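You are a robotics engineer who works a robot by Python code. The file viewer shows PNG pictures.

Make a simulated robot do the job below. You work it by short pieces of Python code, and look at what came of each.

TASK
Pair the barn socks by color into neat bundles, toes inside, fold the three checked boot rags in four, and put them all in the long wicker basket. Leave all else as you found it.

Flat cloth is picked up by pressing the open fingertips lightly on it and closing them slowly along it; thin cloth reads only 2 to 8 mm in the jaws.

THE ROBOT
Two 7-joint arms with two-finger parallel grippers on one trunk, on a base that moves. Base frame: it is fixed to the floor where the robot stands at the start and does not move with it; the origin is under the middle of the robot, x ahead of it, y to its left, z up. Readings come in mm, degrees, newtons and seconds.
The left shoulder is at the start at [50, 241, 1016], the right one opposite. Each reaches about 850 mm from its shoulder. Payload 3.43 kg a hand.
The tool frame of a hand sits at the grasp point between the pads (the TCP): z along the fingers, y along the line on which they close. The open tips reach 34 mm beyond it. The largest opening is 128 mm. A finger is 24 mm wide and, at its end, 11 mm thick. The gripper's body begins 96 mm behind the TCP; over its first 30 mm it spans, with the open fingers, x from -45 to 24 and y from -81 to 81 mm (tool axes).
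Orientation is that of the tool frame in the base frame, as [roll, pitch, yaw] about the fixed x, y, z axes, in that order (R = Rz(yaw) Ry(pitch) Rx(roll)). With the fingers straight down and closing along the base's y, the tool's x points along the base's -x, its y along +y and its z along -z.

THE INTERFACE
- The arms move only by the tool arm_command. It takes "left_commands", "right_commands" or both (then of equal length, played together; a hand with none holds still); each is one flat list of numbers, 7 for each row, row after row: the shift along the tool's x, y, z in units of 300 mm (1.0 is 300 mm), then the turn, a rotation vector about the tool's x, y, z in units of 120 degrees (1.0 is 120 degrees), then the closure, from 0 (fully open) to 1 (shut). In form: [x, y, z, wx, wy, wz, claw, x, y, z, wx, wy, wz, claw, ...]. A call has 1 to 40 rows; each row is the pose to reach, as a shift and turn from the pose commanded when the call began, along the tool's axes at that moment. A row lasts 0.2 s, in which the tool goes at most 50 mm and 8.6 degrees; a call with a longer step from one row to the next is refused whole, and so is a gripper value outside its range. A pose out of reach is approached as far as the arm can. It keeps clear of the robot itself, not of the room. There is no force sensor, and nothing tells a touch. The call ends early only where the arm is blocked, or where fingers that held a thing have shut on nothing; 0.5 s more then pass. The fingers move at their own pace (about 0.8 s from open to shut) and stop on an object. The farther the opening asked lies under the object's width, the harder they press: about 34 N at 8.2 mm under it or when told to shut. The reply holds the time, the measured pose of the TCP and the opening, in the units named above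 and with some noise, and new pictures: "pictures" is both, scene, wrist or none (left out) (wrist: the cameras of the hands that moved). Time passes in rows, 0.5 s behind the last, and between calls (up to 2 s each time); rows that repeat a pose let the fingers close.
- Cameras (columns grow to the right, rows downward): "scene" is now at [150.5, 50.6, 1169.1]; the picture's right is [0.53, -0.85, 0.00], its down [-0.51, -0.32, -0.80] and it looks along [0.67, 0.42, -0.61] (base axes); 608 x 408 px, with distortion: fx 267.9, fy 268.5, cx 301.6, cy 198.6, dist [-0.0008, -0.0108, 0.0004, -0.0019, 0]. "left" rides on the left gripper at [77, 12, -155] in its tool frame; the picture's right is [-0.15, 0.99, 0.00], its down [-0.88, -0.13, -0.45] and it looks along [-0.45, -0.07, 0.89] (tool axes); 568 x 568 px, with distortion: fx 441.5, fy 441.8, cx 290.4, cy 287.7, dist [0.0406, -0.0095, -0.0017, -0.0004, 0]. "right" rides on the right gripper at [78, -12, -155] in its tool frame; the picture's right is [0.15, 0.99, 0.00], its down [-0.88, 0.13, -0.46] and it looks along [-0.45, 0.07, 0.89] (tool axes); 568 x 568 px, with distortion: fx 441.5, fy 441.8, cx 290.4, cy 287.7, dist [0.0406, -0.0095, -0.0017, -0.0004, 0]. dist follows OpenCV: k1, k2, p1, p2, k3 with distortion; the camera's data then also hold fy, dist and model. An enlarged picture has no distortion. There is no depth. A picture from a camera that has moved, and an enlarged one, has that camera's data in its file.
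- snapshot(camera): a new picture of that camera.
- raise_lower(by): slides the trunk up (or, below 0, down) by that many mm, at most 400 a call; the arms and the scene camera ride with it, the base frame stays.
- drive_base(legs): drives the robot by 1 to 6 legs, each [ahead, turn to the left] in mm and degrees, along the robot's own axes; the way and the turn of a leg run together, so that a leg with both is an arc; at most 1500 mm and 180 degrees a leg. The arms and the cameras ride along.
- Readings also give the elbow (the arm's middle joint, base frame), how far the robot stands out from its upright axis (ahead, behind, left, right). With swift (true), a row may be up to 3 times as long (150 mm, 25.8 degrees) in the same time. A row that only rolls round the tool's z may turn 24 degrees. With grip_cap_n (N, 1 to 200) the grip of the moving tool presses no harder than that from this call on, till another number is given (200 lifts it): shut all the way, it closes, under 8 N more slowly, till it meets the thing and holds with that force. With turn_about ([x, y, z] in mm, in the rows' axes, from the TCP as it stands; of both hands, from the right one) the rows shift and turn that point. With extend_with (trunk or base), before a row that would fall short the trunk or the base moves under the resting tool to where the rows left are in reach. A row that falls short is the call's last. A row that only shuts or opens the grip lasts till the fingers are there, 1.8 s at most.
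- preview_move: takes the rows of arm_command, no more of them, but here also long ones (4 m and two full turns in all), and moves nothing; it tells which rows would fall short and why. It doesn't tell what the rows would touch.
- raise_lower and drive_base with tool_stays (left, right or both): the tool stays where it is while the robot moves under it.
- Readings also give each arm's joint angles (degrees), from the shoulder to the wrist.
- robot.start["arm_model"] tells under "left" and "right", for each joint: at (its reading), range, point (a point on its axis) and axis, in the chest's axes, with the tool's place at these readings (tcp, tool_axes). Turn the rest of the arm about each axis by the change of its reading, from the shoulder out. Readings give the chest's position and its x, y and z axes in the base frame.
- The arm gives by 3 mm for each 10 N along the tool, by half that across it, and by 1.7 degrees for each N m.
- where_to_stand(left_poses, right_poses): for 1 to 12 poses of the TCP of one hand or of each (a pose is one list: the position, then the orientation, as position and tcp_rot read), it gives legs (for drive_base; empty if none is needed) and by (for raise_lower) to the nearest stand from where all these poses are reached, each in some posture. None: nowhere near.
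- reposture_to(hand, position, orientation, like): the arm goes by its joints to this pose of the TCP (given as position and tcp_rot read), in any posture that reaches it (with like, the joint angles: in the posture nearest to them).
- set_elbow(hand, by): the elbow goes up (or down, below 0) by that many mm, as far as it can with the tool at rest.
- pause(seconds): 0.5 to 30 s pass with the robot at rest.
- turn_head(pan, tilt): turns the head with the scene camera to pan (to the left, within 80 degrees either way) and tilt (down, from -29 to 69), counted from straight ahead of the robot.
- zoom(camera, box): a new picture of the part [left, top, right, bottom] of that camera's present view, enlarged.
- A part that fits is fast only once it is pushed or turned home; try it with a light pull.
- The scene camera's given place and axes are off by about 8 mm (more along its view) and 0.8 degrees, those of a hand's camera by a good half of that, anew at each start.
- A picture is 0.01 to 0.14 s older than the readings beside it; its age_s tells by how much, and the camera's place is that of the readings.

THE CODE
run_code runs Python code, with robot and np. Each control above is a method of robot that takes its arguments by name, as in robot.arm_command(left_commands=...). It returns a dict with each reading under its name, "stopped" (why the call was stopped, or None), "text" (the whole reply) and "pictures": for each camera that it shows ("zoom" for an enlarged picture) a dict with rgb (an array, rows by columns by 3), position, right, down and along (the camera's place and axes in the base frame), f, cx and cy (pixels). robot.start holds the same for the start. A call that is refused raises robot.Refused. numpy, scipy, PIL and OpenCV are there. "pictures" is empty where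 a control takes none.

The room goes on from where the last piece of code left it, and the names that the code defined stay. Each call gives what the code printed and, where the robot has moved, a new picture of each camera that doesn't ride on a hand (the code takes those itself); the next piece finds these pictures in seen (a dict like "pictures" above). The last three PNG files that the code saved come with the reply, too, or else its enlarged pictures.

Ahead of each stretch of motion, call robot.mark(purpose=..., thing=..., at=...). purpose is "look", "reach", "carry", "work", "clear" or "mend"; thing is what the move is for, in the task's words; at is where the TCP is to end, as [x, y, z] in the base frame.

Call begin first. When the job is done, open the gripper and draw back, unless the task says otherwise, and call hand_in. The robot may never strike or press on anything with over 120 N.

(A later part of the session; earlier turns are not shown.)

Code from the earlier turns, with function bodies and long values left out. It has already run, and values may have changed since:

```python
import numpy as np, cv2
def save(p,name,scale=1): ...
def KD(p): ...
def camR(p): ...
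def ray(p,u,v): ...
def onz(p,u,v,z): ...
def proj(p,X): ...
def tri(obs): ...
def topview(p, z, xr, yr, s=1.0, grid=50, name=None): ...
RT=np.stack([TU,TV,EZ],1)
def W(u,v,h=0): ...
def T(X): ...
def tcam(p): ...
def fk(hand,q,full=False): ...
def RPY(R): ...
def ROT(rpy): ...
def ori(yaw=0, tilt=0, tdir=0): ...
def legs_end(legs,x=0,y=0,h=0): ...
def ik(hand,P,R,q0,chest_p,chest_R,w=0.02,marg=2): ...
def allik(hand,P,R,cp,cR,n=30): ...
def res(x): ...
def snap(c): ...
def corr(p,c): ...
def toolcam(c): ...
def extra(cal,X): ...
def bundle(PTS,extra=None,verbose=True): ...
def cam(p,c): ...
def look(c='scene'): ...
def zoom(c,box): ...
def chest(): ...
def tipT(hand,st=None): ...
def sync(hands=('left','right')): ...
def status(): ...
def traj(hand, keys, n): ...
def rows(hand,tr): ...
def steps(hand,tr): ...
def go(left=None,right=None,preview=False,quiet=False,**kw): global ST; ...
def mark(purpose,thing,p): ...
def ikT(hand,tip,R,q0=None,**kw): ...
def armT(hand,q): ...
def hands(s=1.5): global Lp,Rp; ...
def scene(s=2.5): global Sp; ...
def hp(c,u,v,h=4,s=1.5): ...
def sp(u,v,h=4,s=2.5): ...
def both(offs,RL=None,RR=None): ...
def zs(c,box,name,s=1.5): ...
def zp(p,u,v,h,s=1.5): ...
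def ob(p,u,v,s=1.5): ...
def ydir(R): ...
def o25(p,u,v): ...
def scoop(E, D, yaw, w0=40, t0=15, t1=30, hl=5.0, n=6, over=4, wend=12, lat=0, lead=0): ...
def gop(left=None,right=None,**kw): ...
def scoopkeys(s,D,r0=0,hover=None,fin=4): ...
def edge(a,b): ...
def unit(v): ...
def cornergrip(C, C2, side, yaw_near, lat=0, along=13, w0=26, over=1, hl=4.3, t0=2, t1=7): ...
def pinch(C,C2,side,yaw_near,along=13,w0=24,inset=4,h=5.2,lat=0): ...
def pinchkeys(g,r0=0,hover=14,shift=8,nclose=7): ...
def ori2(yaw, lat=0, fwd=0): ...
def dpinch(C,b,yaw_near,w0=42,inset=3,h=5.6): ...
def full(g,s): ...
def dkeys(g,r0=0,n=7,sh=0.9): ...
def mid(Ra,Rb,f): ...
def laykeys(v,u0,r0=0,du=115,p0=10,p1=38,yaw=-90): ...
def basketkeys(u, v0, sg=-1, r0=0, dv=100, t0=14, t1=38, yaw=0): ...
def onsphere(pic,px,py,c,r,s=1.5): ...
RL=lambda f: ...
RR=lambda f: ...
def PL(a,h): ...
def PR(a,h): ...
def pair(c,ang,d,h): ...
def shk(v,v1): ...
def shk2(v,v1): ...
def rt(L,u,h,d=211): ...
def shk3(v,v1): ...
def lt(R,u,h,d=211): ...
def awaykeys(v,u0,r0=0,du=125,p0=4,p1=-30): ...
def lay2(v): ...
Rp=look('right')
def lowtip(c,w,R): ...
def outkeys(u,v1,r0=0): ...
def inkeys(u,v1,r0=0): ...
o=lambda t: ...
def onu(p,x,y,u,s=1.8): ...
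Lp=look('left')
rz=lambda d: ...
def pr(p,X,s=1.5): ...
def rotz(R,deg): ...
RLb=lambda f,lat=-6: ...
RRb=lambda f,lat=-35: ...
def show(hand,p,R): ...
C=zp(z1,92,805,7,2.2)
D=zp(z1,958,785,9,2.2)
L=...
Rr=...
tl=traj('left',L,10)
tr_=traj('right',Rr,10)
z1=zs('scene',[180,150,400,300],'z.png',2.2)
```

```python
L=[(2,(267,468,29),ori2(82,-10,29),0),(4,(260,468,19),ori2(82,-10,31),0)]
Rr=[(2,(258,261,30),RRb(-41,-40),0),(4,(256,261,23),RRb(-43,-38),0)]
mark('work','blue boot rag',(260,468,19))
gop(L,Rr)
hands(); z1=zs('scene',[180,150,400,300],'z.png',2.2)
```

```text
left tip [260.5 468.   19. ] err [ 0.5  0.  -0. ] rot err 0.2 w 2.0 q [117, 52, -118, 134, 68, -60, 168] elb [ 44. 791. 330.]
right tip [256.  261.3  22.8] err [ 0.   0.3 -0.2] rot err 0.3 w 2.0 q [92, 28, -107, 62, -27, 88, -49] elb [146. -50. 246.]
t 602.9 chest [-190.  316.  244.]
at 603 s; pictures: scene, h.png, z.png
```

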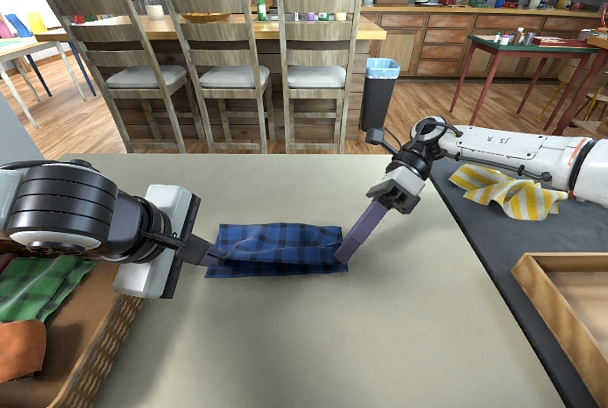

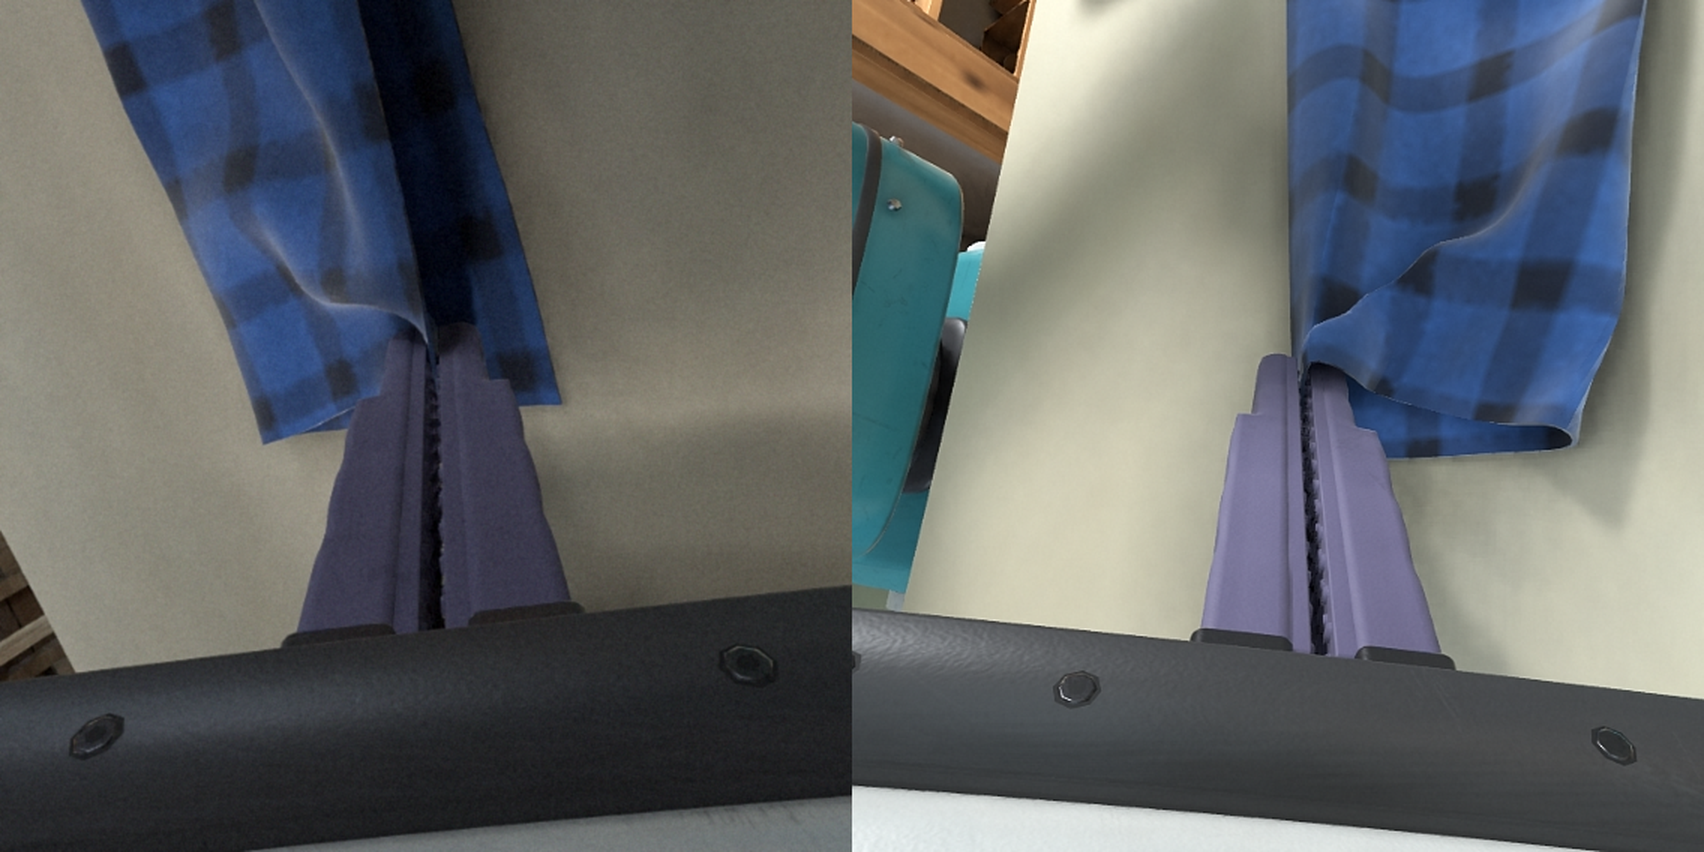

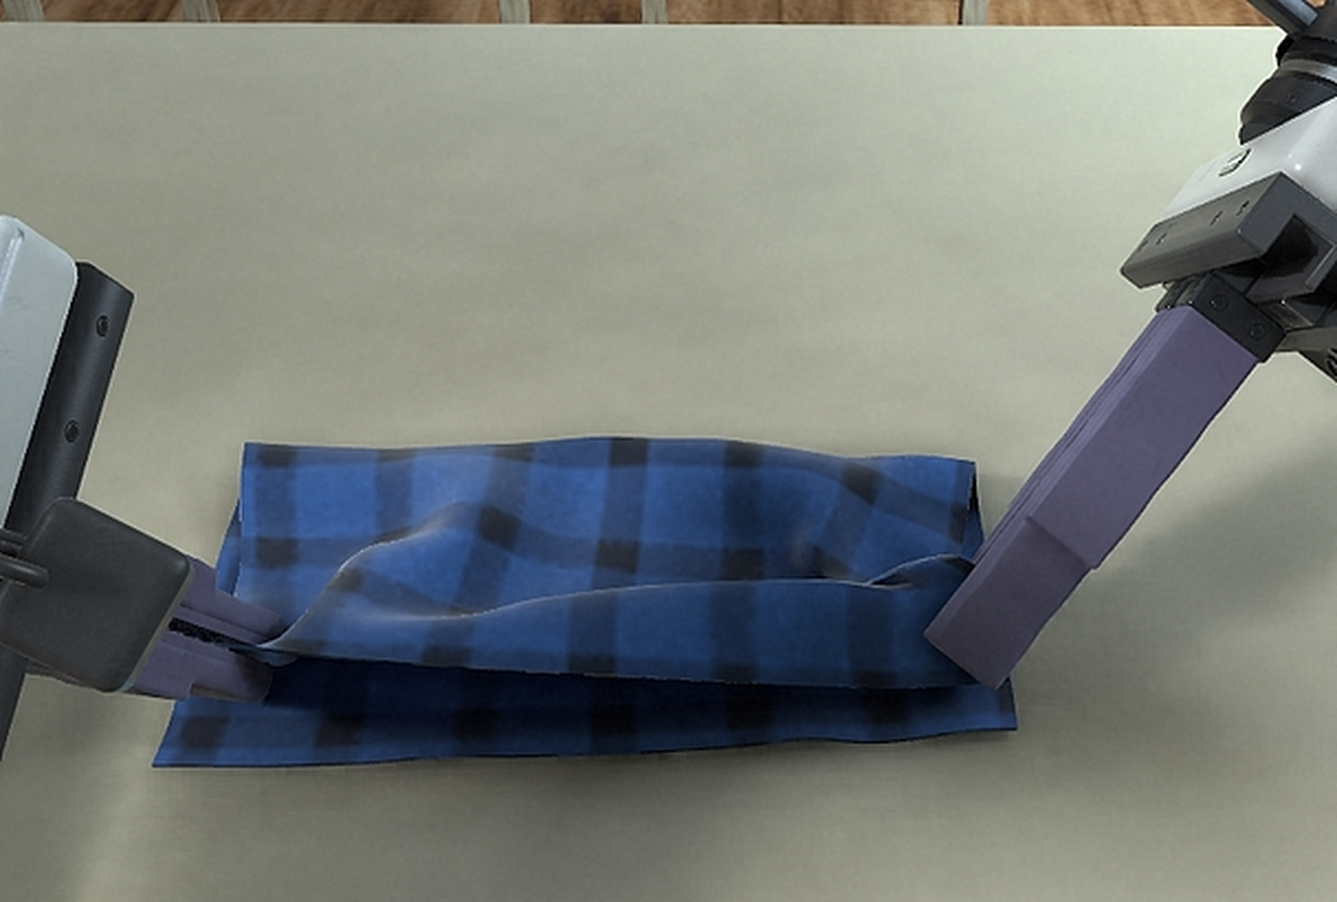

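```python
z4=zs('right',[270,130,550,410],'z4.png',1.7); z2=zs('scene',[300,210,370,285],'z2.png',2)
print('C',hp('left',560,404,7),zp(z1,153,766,7,2.2),'D',zp(z1,1017,730,9,2.2))
print('foldL',tri([ob(Lp,262,443),ob(z1,245,443,2.2)]),'foldR',tri([ob(Rp,1576-852,440),ob(z1,975,462,2.2)]))
```

```text
C [233.4 487.1   7. ] [229.5 485.6   7. ] D [241.4 243.2   9. ]
foldL (array([337. , 482.7,  27.7]), [0.8, 0.8]) foldR (array([336.3, 245.7,  20.1]), [0.3, 0.3])
at 603 s; pictures: z4.png, z2.png
```

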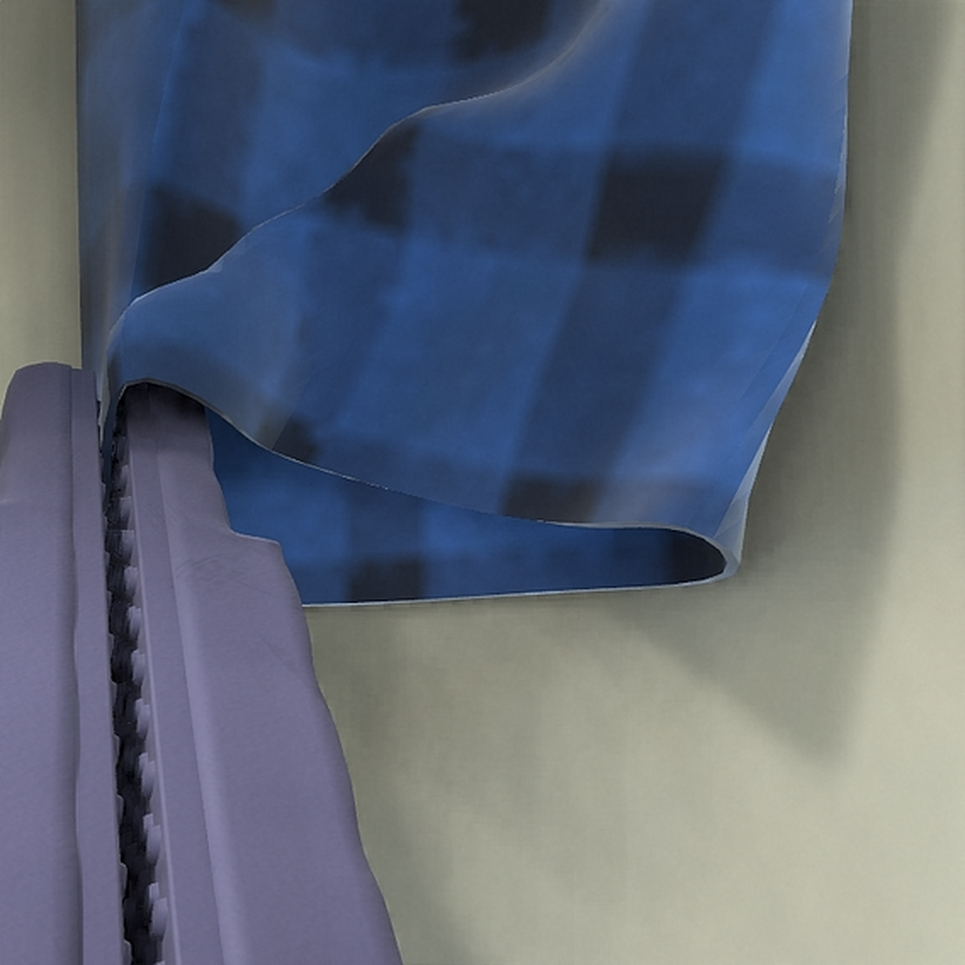

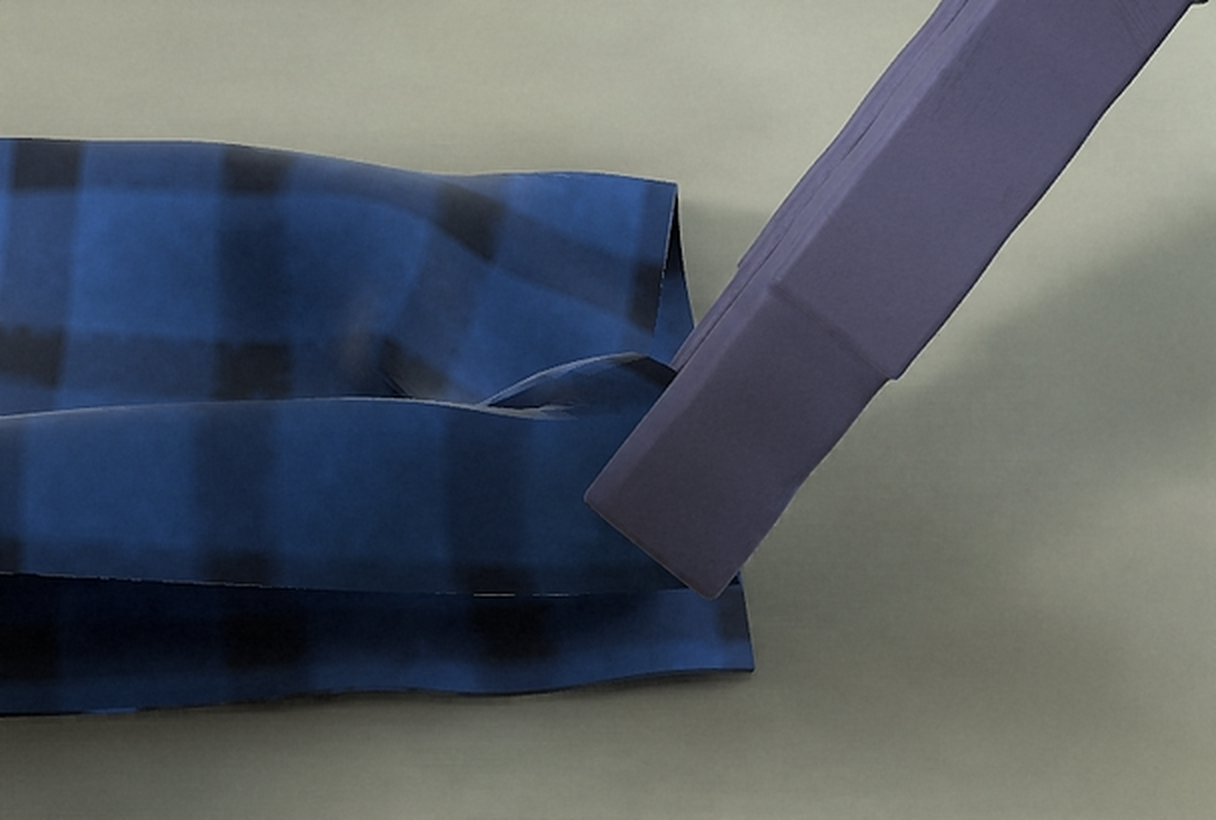

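```python
L=[(4,(279,468,17),ori2(82,0,33),0)]
Rr=[(4,(276,260,23),RRb(-44,-38),0)]
mark('work','blue boot rag',(279,468,17))
gop(L,Rr)
hands(); z1=zs('scene',[180,150,400,300],'z.png',2.2)
```

```text
left tip [280.1 468.4  17. ] err [1.1 0.4 0. ] rot err 0.1 w 2.0 q [100, 45, -100, 131, 60, -82, 172] elb [ 89. 763. 280.]
right tip [275.8 260.4  23.7] err [-0.2  0.4  0.7] rot err 0.3 w 2.0 q [90, 23, -107, 52, -26, 94, -51] elb [155. -26. 239.]
t 604.3 chest [-190.  316.  244.]
at 604 s; pictures: scene, h.png, z.png
```

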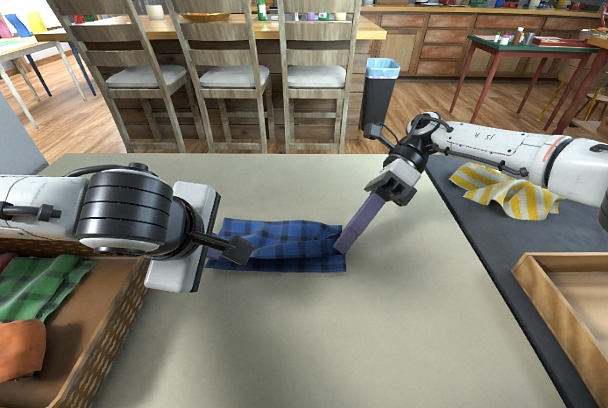

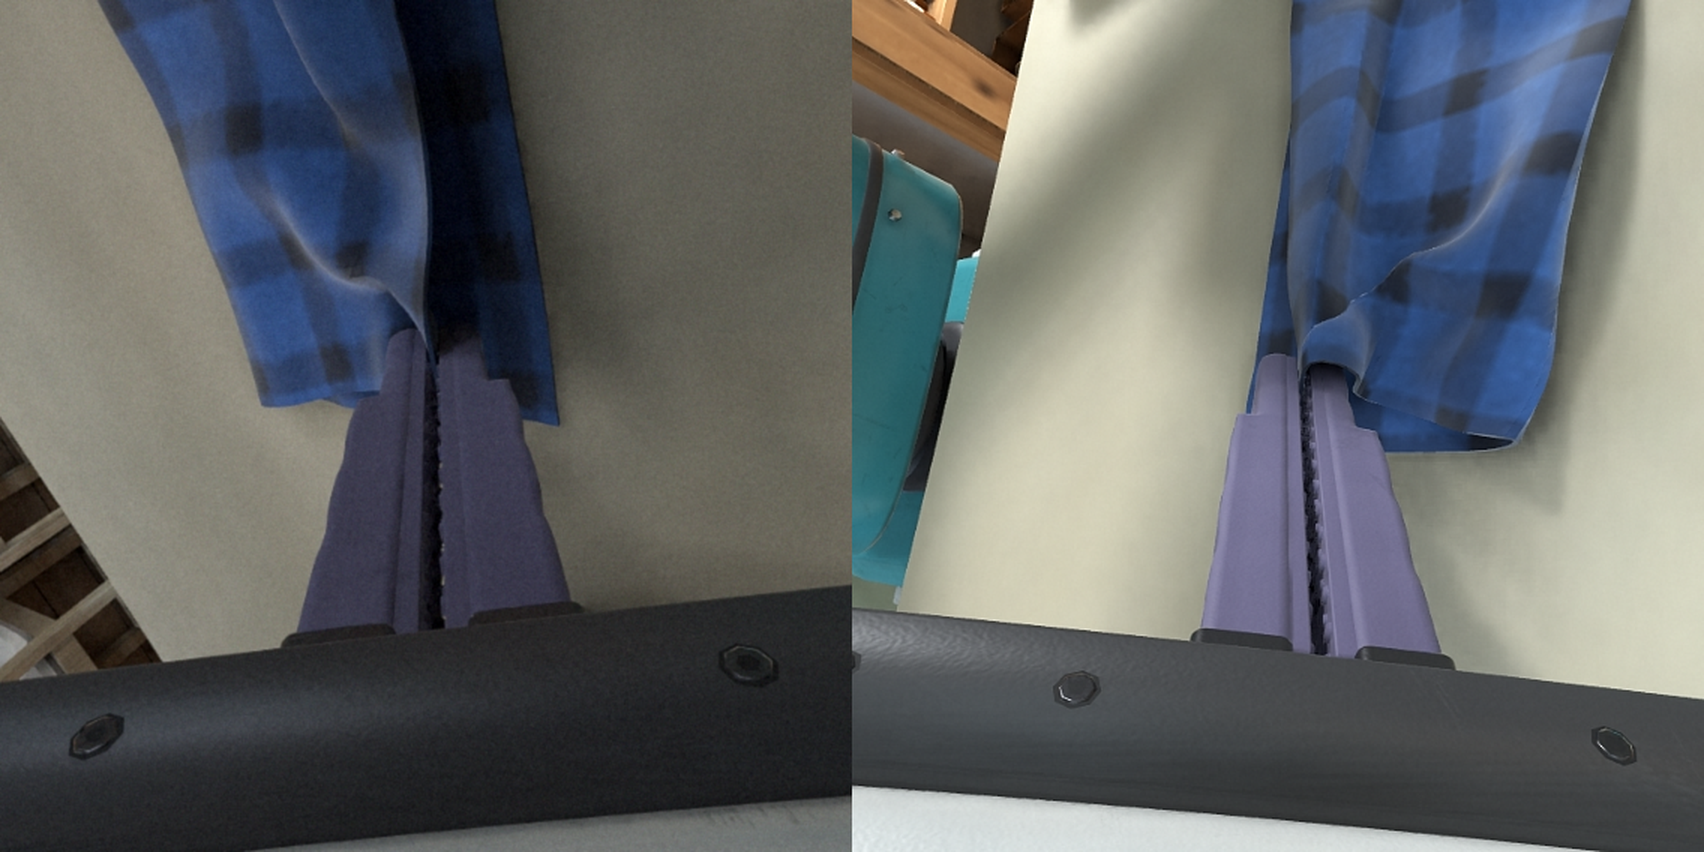

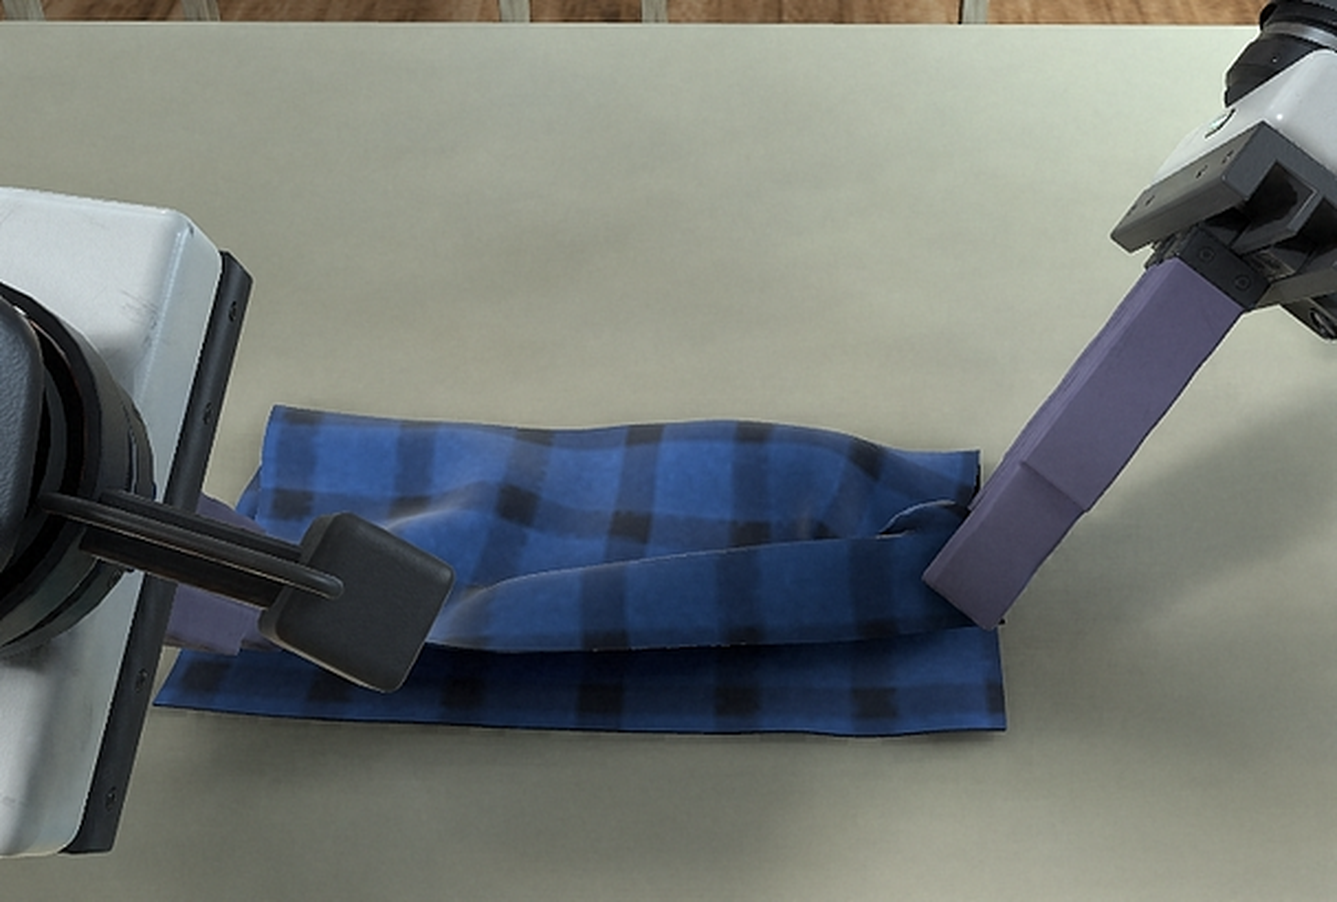

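```python
C=zp(z1,153,705,7,2.2); D=zp(z1,1006,729,8,2.2); print(C,D,hp('left',560,425,7))
L=[(2,(274,473,18),ori2(78,-4,32),0),(4,(262,475,21),ori2(74,-7,30),22),(7,(228,476,29),ori2(66,-10,25),24),(11,(220,470,85),ori2(50,-8,14),36)]
Rr=[(2,(262,262,23),None,0),(4,(258,261,27),None,17),(7,(262,226,40),RRb(-38,-38),20),(11,(262,185,85),RRb(-20,-26),30)]
mark('clear','blue boot rag',(220,470,85))
gop(L,Rr)
hands(); z1=zs('scene',[180,150,400,300],'z.png',2.2)
```

```text
[249.5 491.3   7. ] [242.  246.2   8. ] [253.1 493.1   7. ]
left tip [220.3 470.2  84.4] err [ 0.3  0.2 -0.6] rot err 0.2 w 35.9 q [110, 48, -92, 119, 102, -86, 121] elb [ 66. 777. 320.]
right tip [262.1 184.9  85.2] err [ 0.1 -0.1  0.2] rot err 0.3 w 30.0 q [110, 40, -109, 82, -42, 85, -48] elb [ 100. -108.  324.]
t 607.0 chest [-190.  317.  244.]
at 607 s; pictures: scene, h.png, z.png
```

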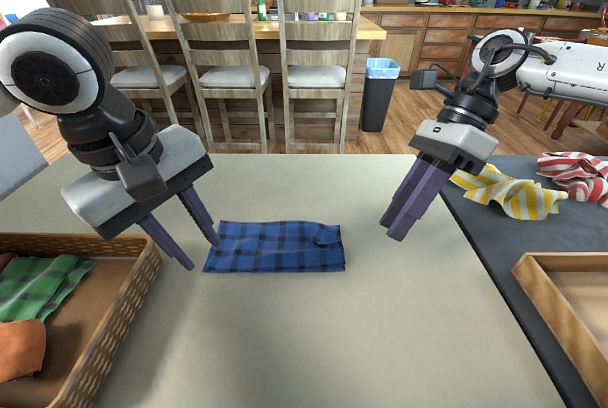

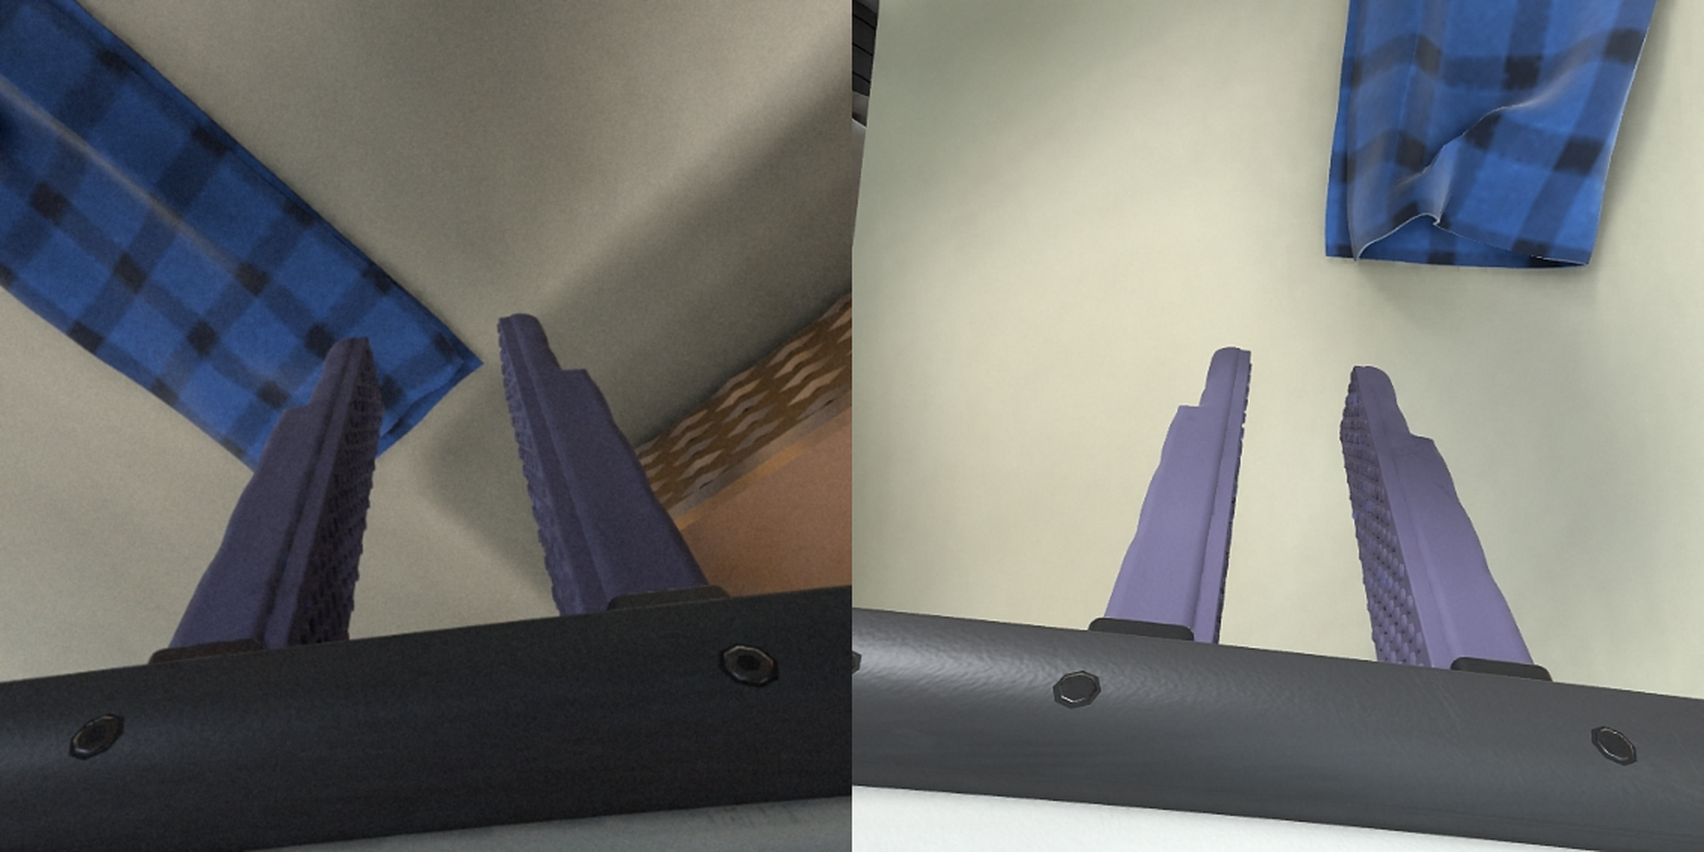

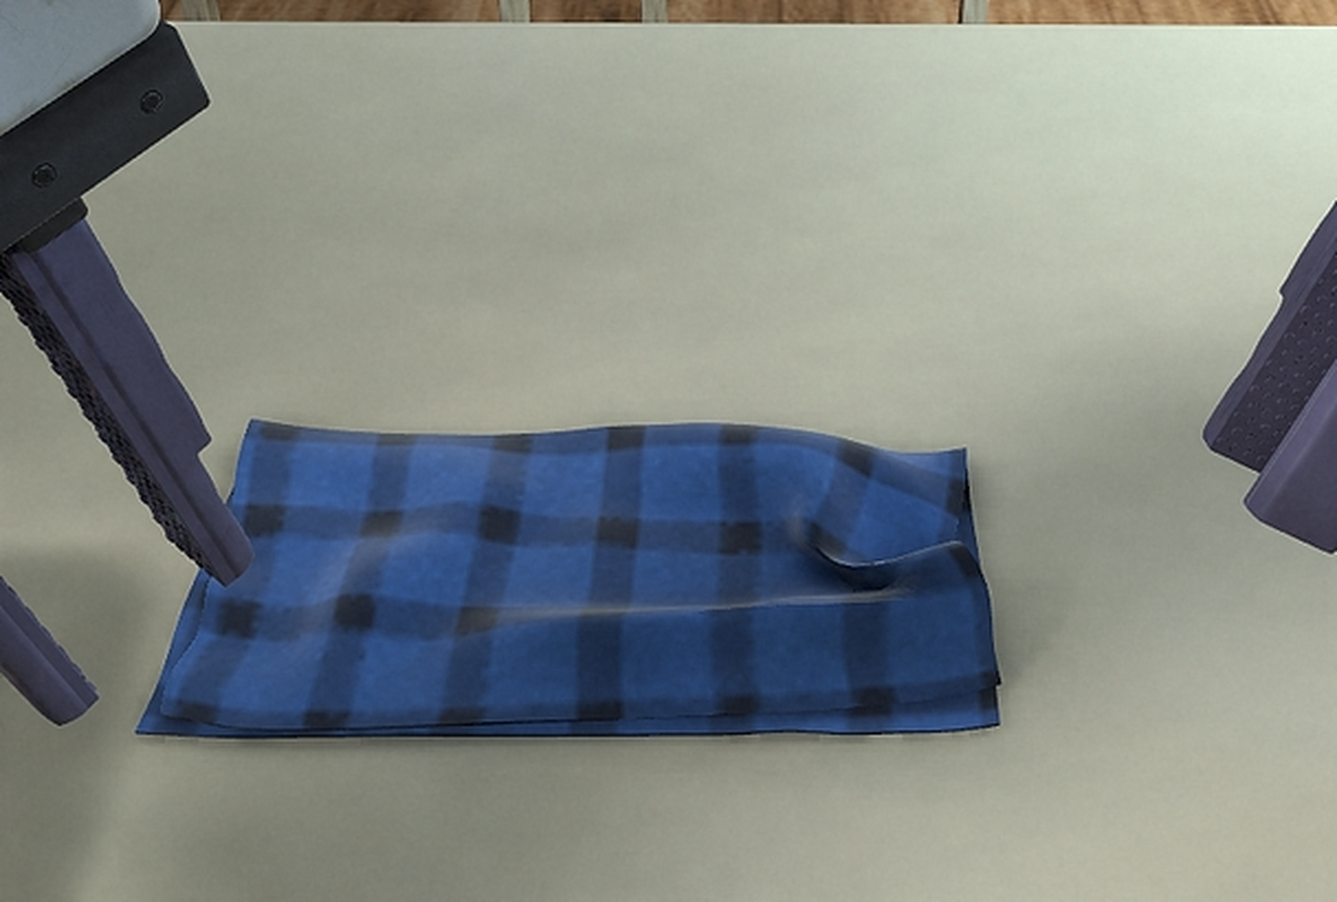

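```python
z4=zs('right',[300,20,520,240],'z4.png',1.7); z2=zs('scene',[295,212,365,282],'z2.png',2); z5=zs('left',[230,180,350,300],'z5.png',1.4)
print('Q',tri([ob(Rp,1357-852,262),ob(z1,1001,683,2.2)]),'D',tri([ob(Rp,1326-852,256),ob(z1,999,724,2.2)]),'F',tri([ob(Rp,1589-852,264),ob(z1,966,448,2.2)]))
print('peak',tri([ob(Rp,1428-852,214),ob(z1,960,542,2.2)]))
```

```text
Q (array([258.3, 245.6,   7.2]), [0.1, 0.1]) D (array([244.6, 247.6,   6.5]), [0.2, 0.2]) F (array([346.2, 247.7,  15.9]), [0.1, 0.1])
peak (array([287.8, 257.2,  35.3]), [0.1, 0.1])
at 607 s; pictures: z4.png, z2.png, z5.png
```

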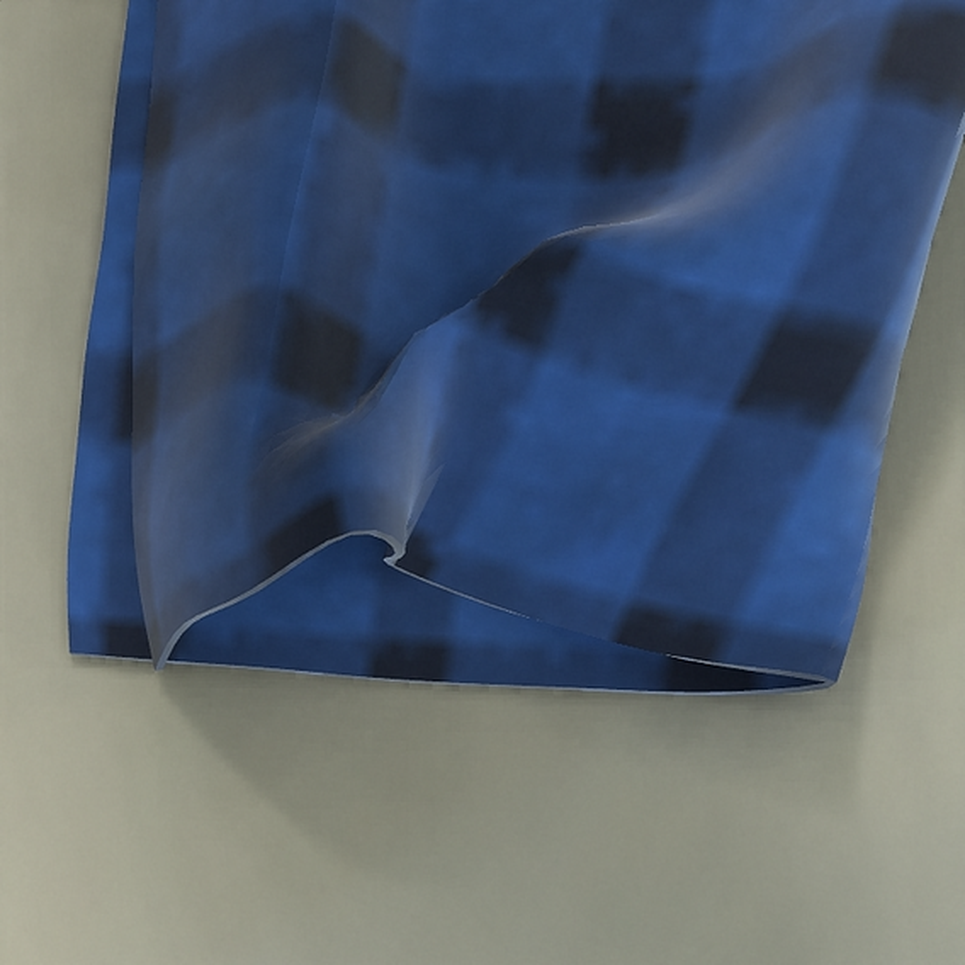

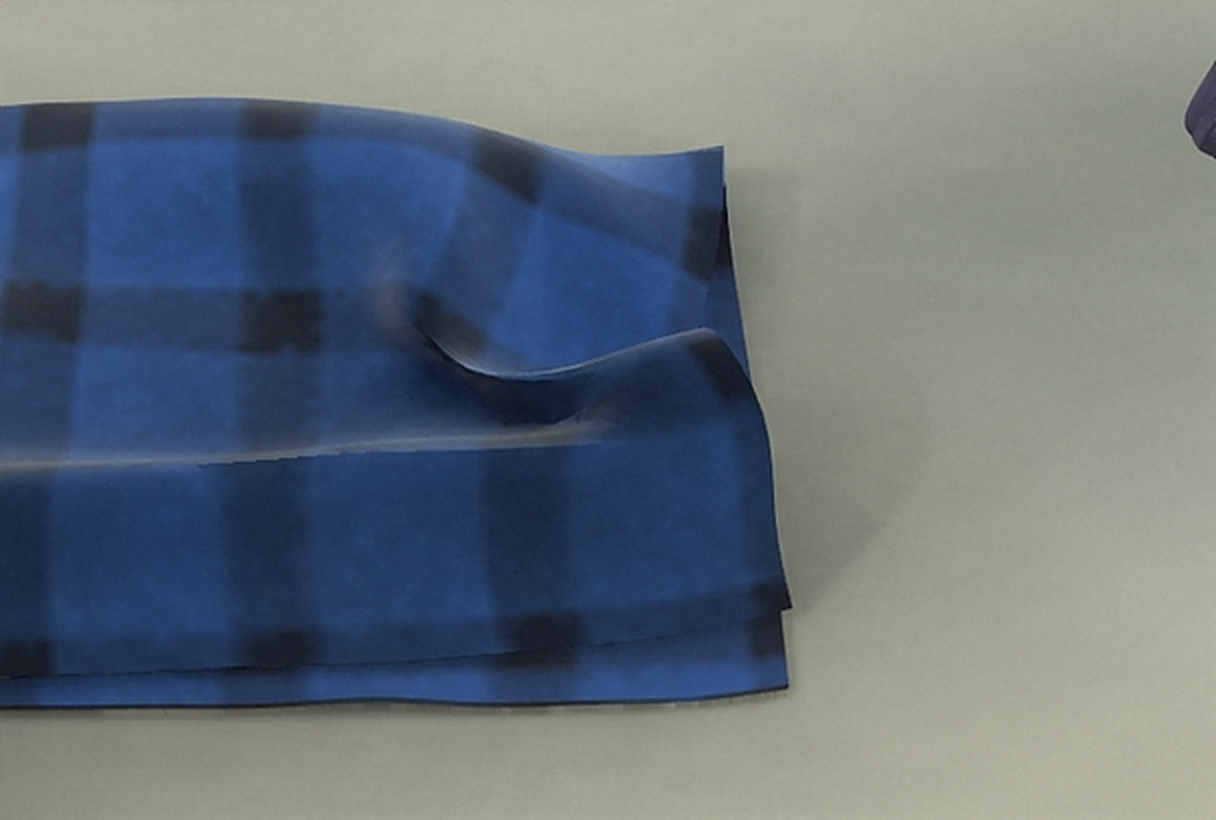

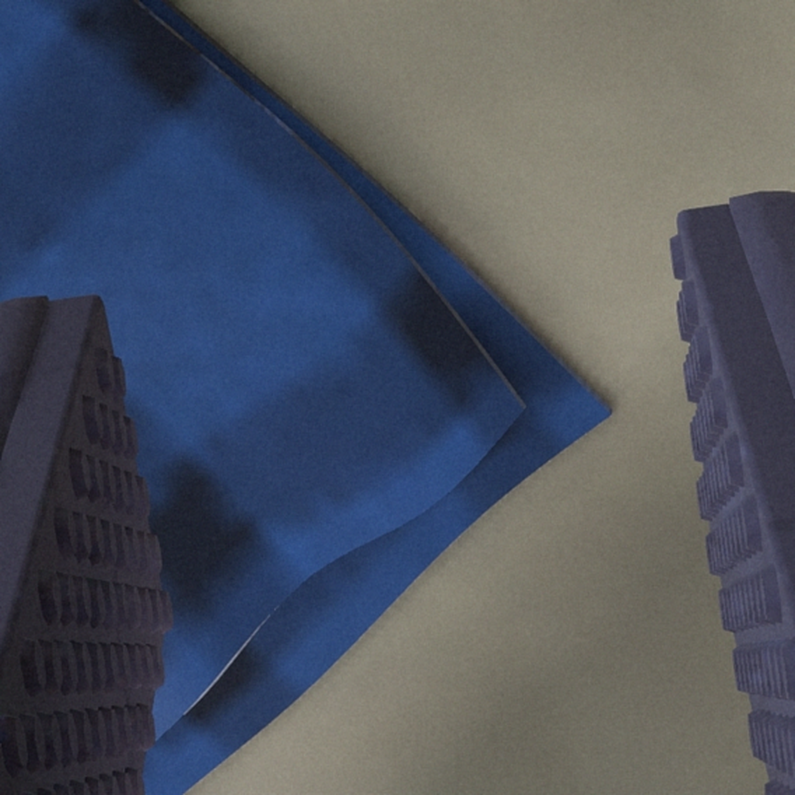

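```python
mark('work','blue boot rag',(290,261,8))
gop(None,[(3,(280,235,78),RRb(-10,-12),28),(6,(289,259,52),RRb(0,0),28),(8,(290,261,22),None,28),(10,(290,261,8),None,28)])
hands(); z2=zs('scene',[285,205,375,290],'z2.png',2)
```

```text
left tip [220.3 470.2  84.4] err [ 0.3  0.2 -0.6] rot err 0.2 w 35.9 q [110, 48, -92, 120, 102, -86, 121] elb [ 66. 777. 320.]
right tip [289.7 261.6   9.2] err [-0.3  0.6  1.2] rot err 0.4 w 27.0 q [115, 15, -118, 88, -64, 72, -27] elb [142.  14. 364.]
t 609.3 chest [-190.  316.  244.]
at 609 s; pictures: scene, h.png, z2.png
```

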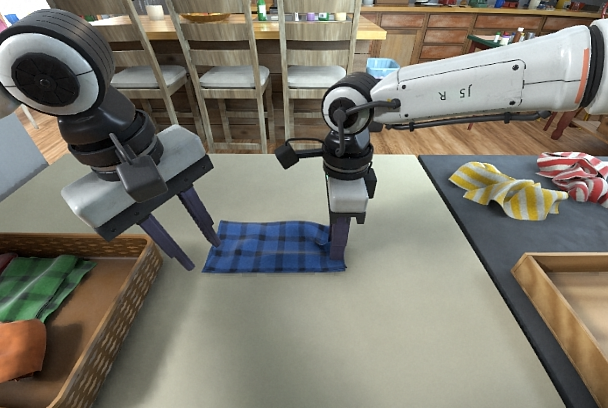

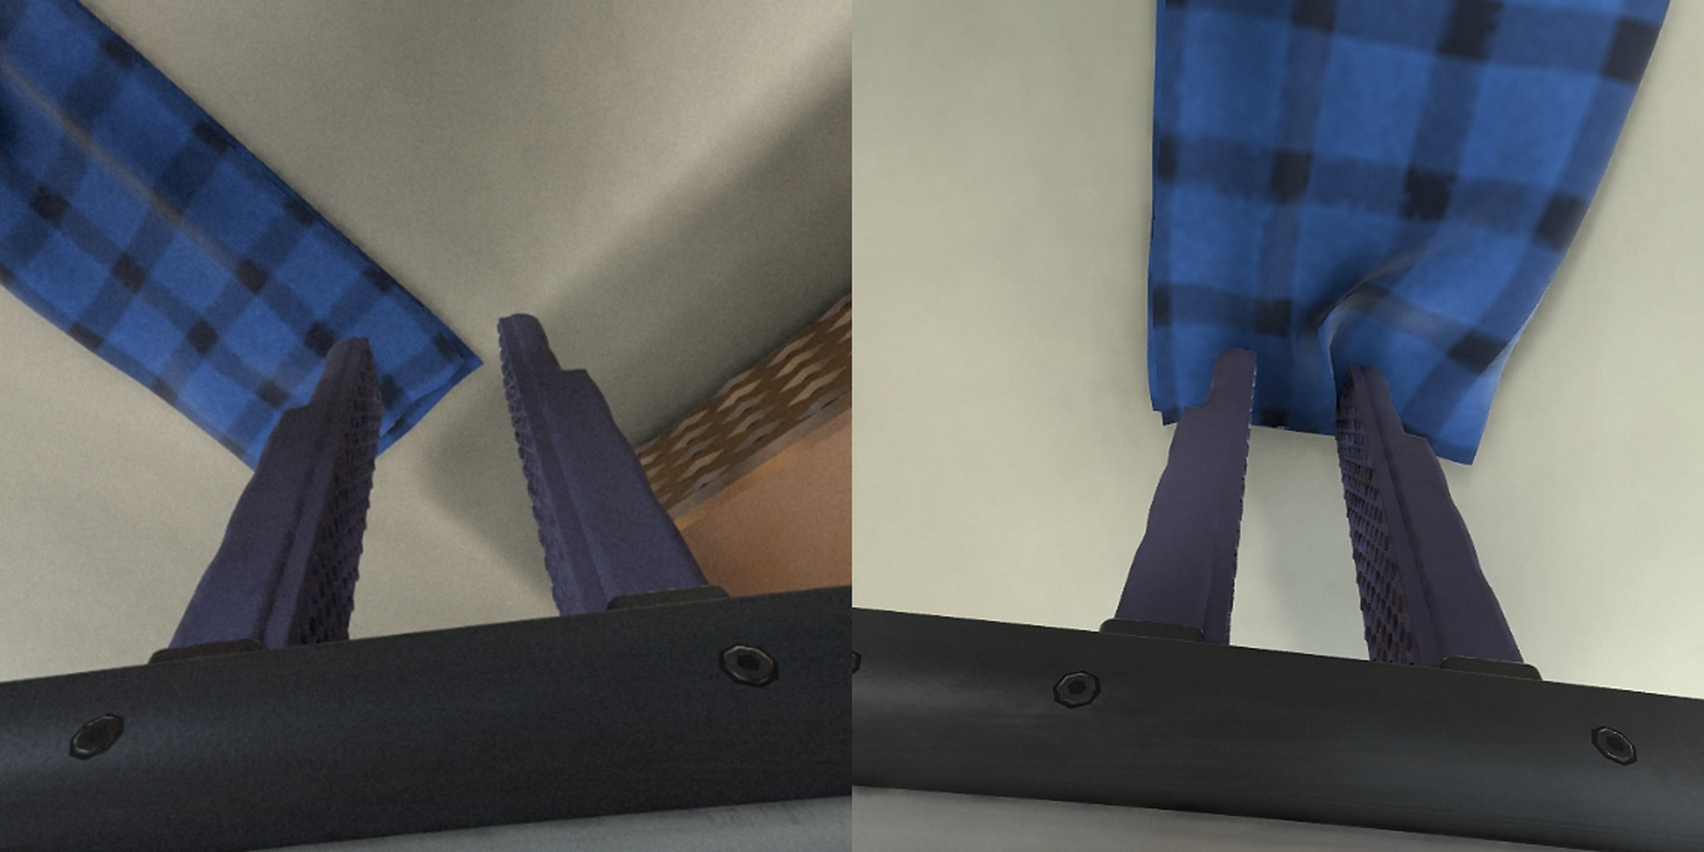

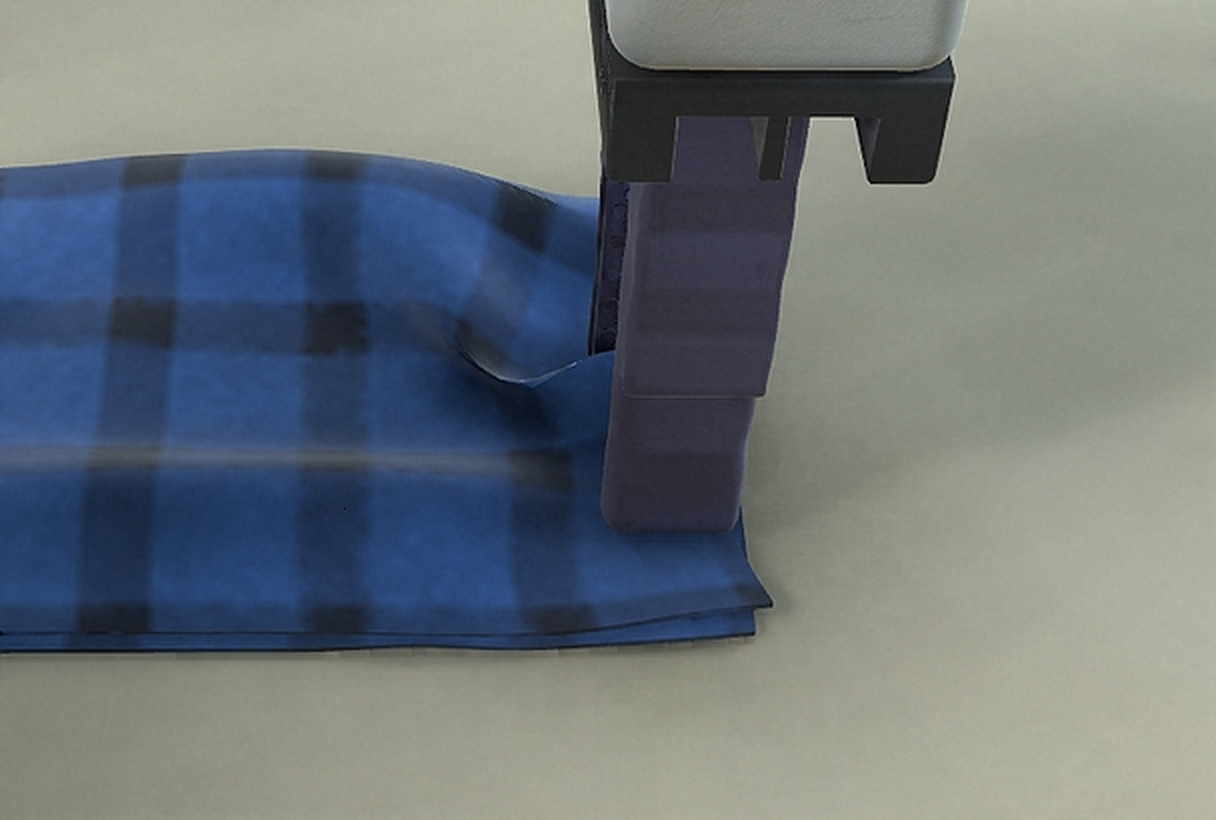

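```python
gop(None,[(i,(290+17*i/7,261,7.5),None,28+34*i/7) for i in range(1,8)])
hands(); z4=zs('right',[170,150,470,400],'z4.png',1.7); z2=zs('scene',[285,205,375,290],'z2.png',2)
```

```text
left tip [220.2 470.1  84.5] err [ 0.2  0.1 -0.5] rot err 0.2 w 35.9 q [110, 48, -92, 120, 102, -86, 121] elb [ 66. 777. 320.]
right tip [306.9 261.6   9. ] err [-0.1  0.6  1.5] rot err 0.2 w 61.6 q [113, 14, -117, 83, -64, 73, -30] elb [146.  20. 356.]
t 611.0 chest [-190.  316.  244.]
at 611 s; pictures: scene, h.png, z4.png, z2.png
```

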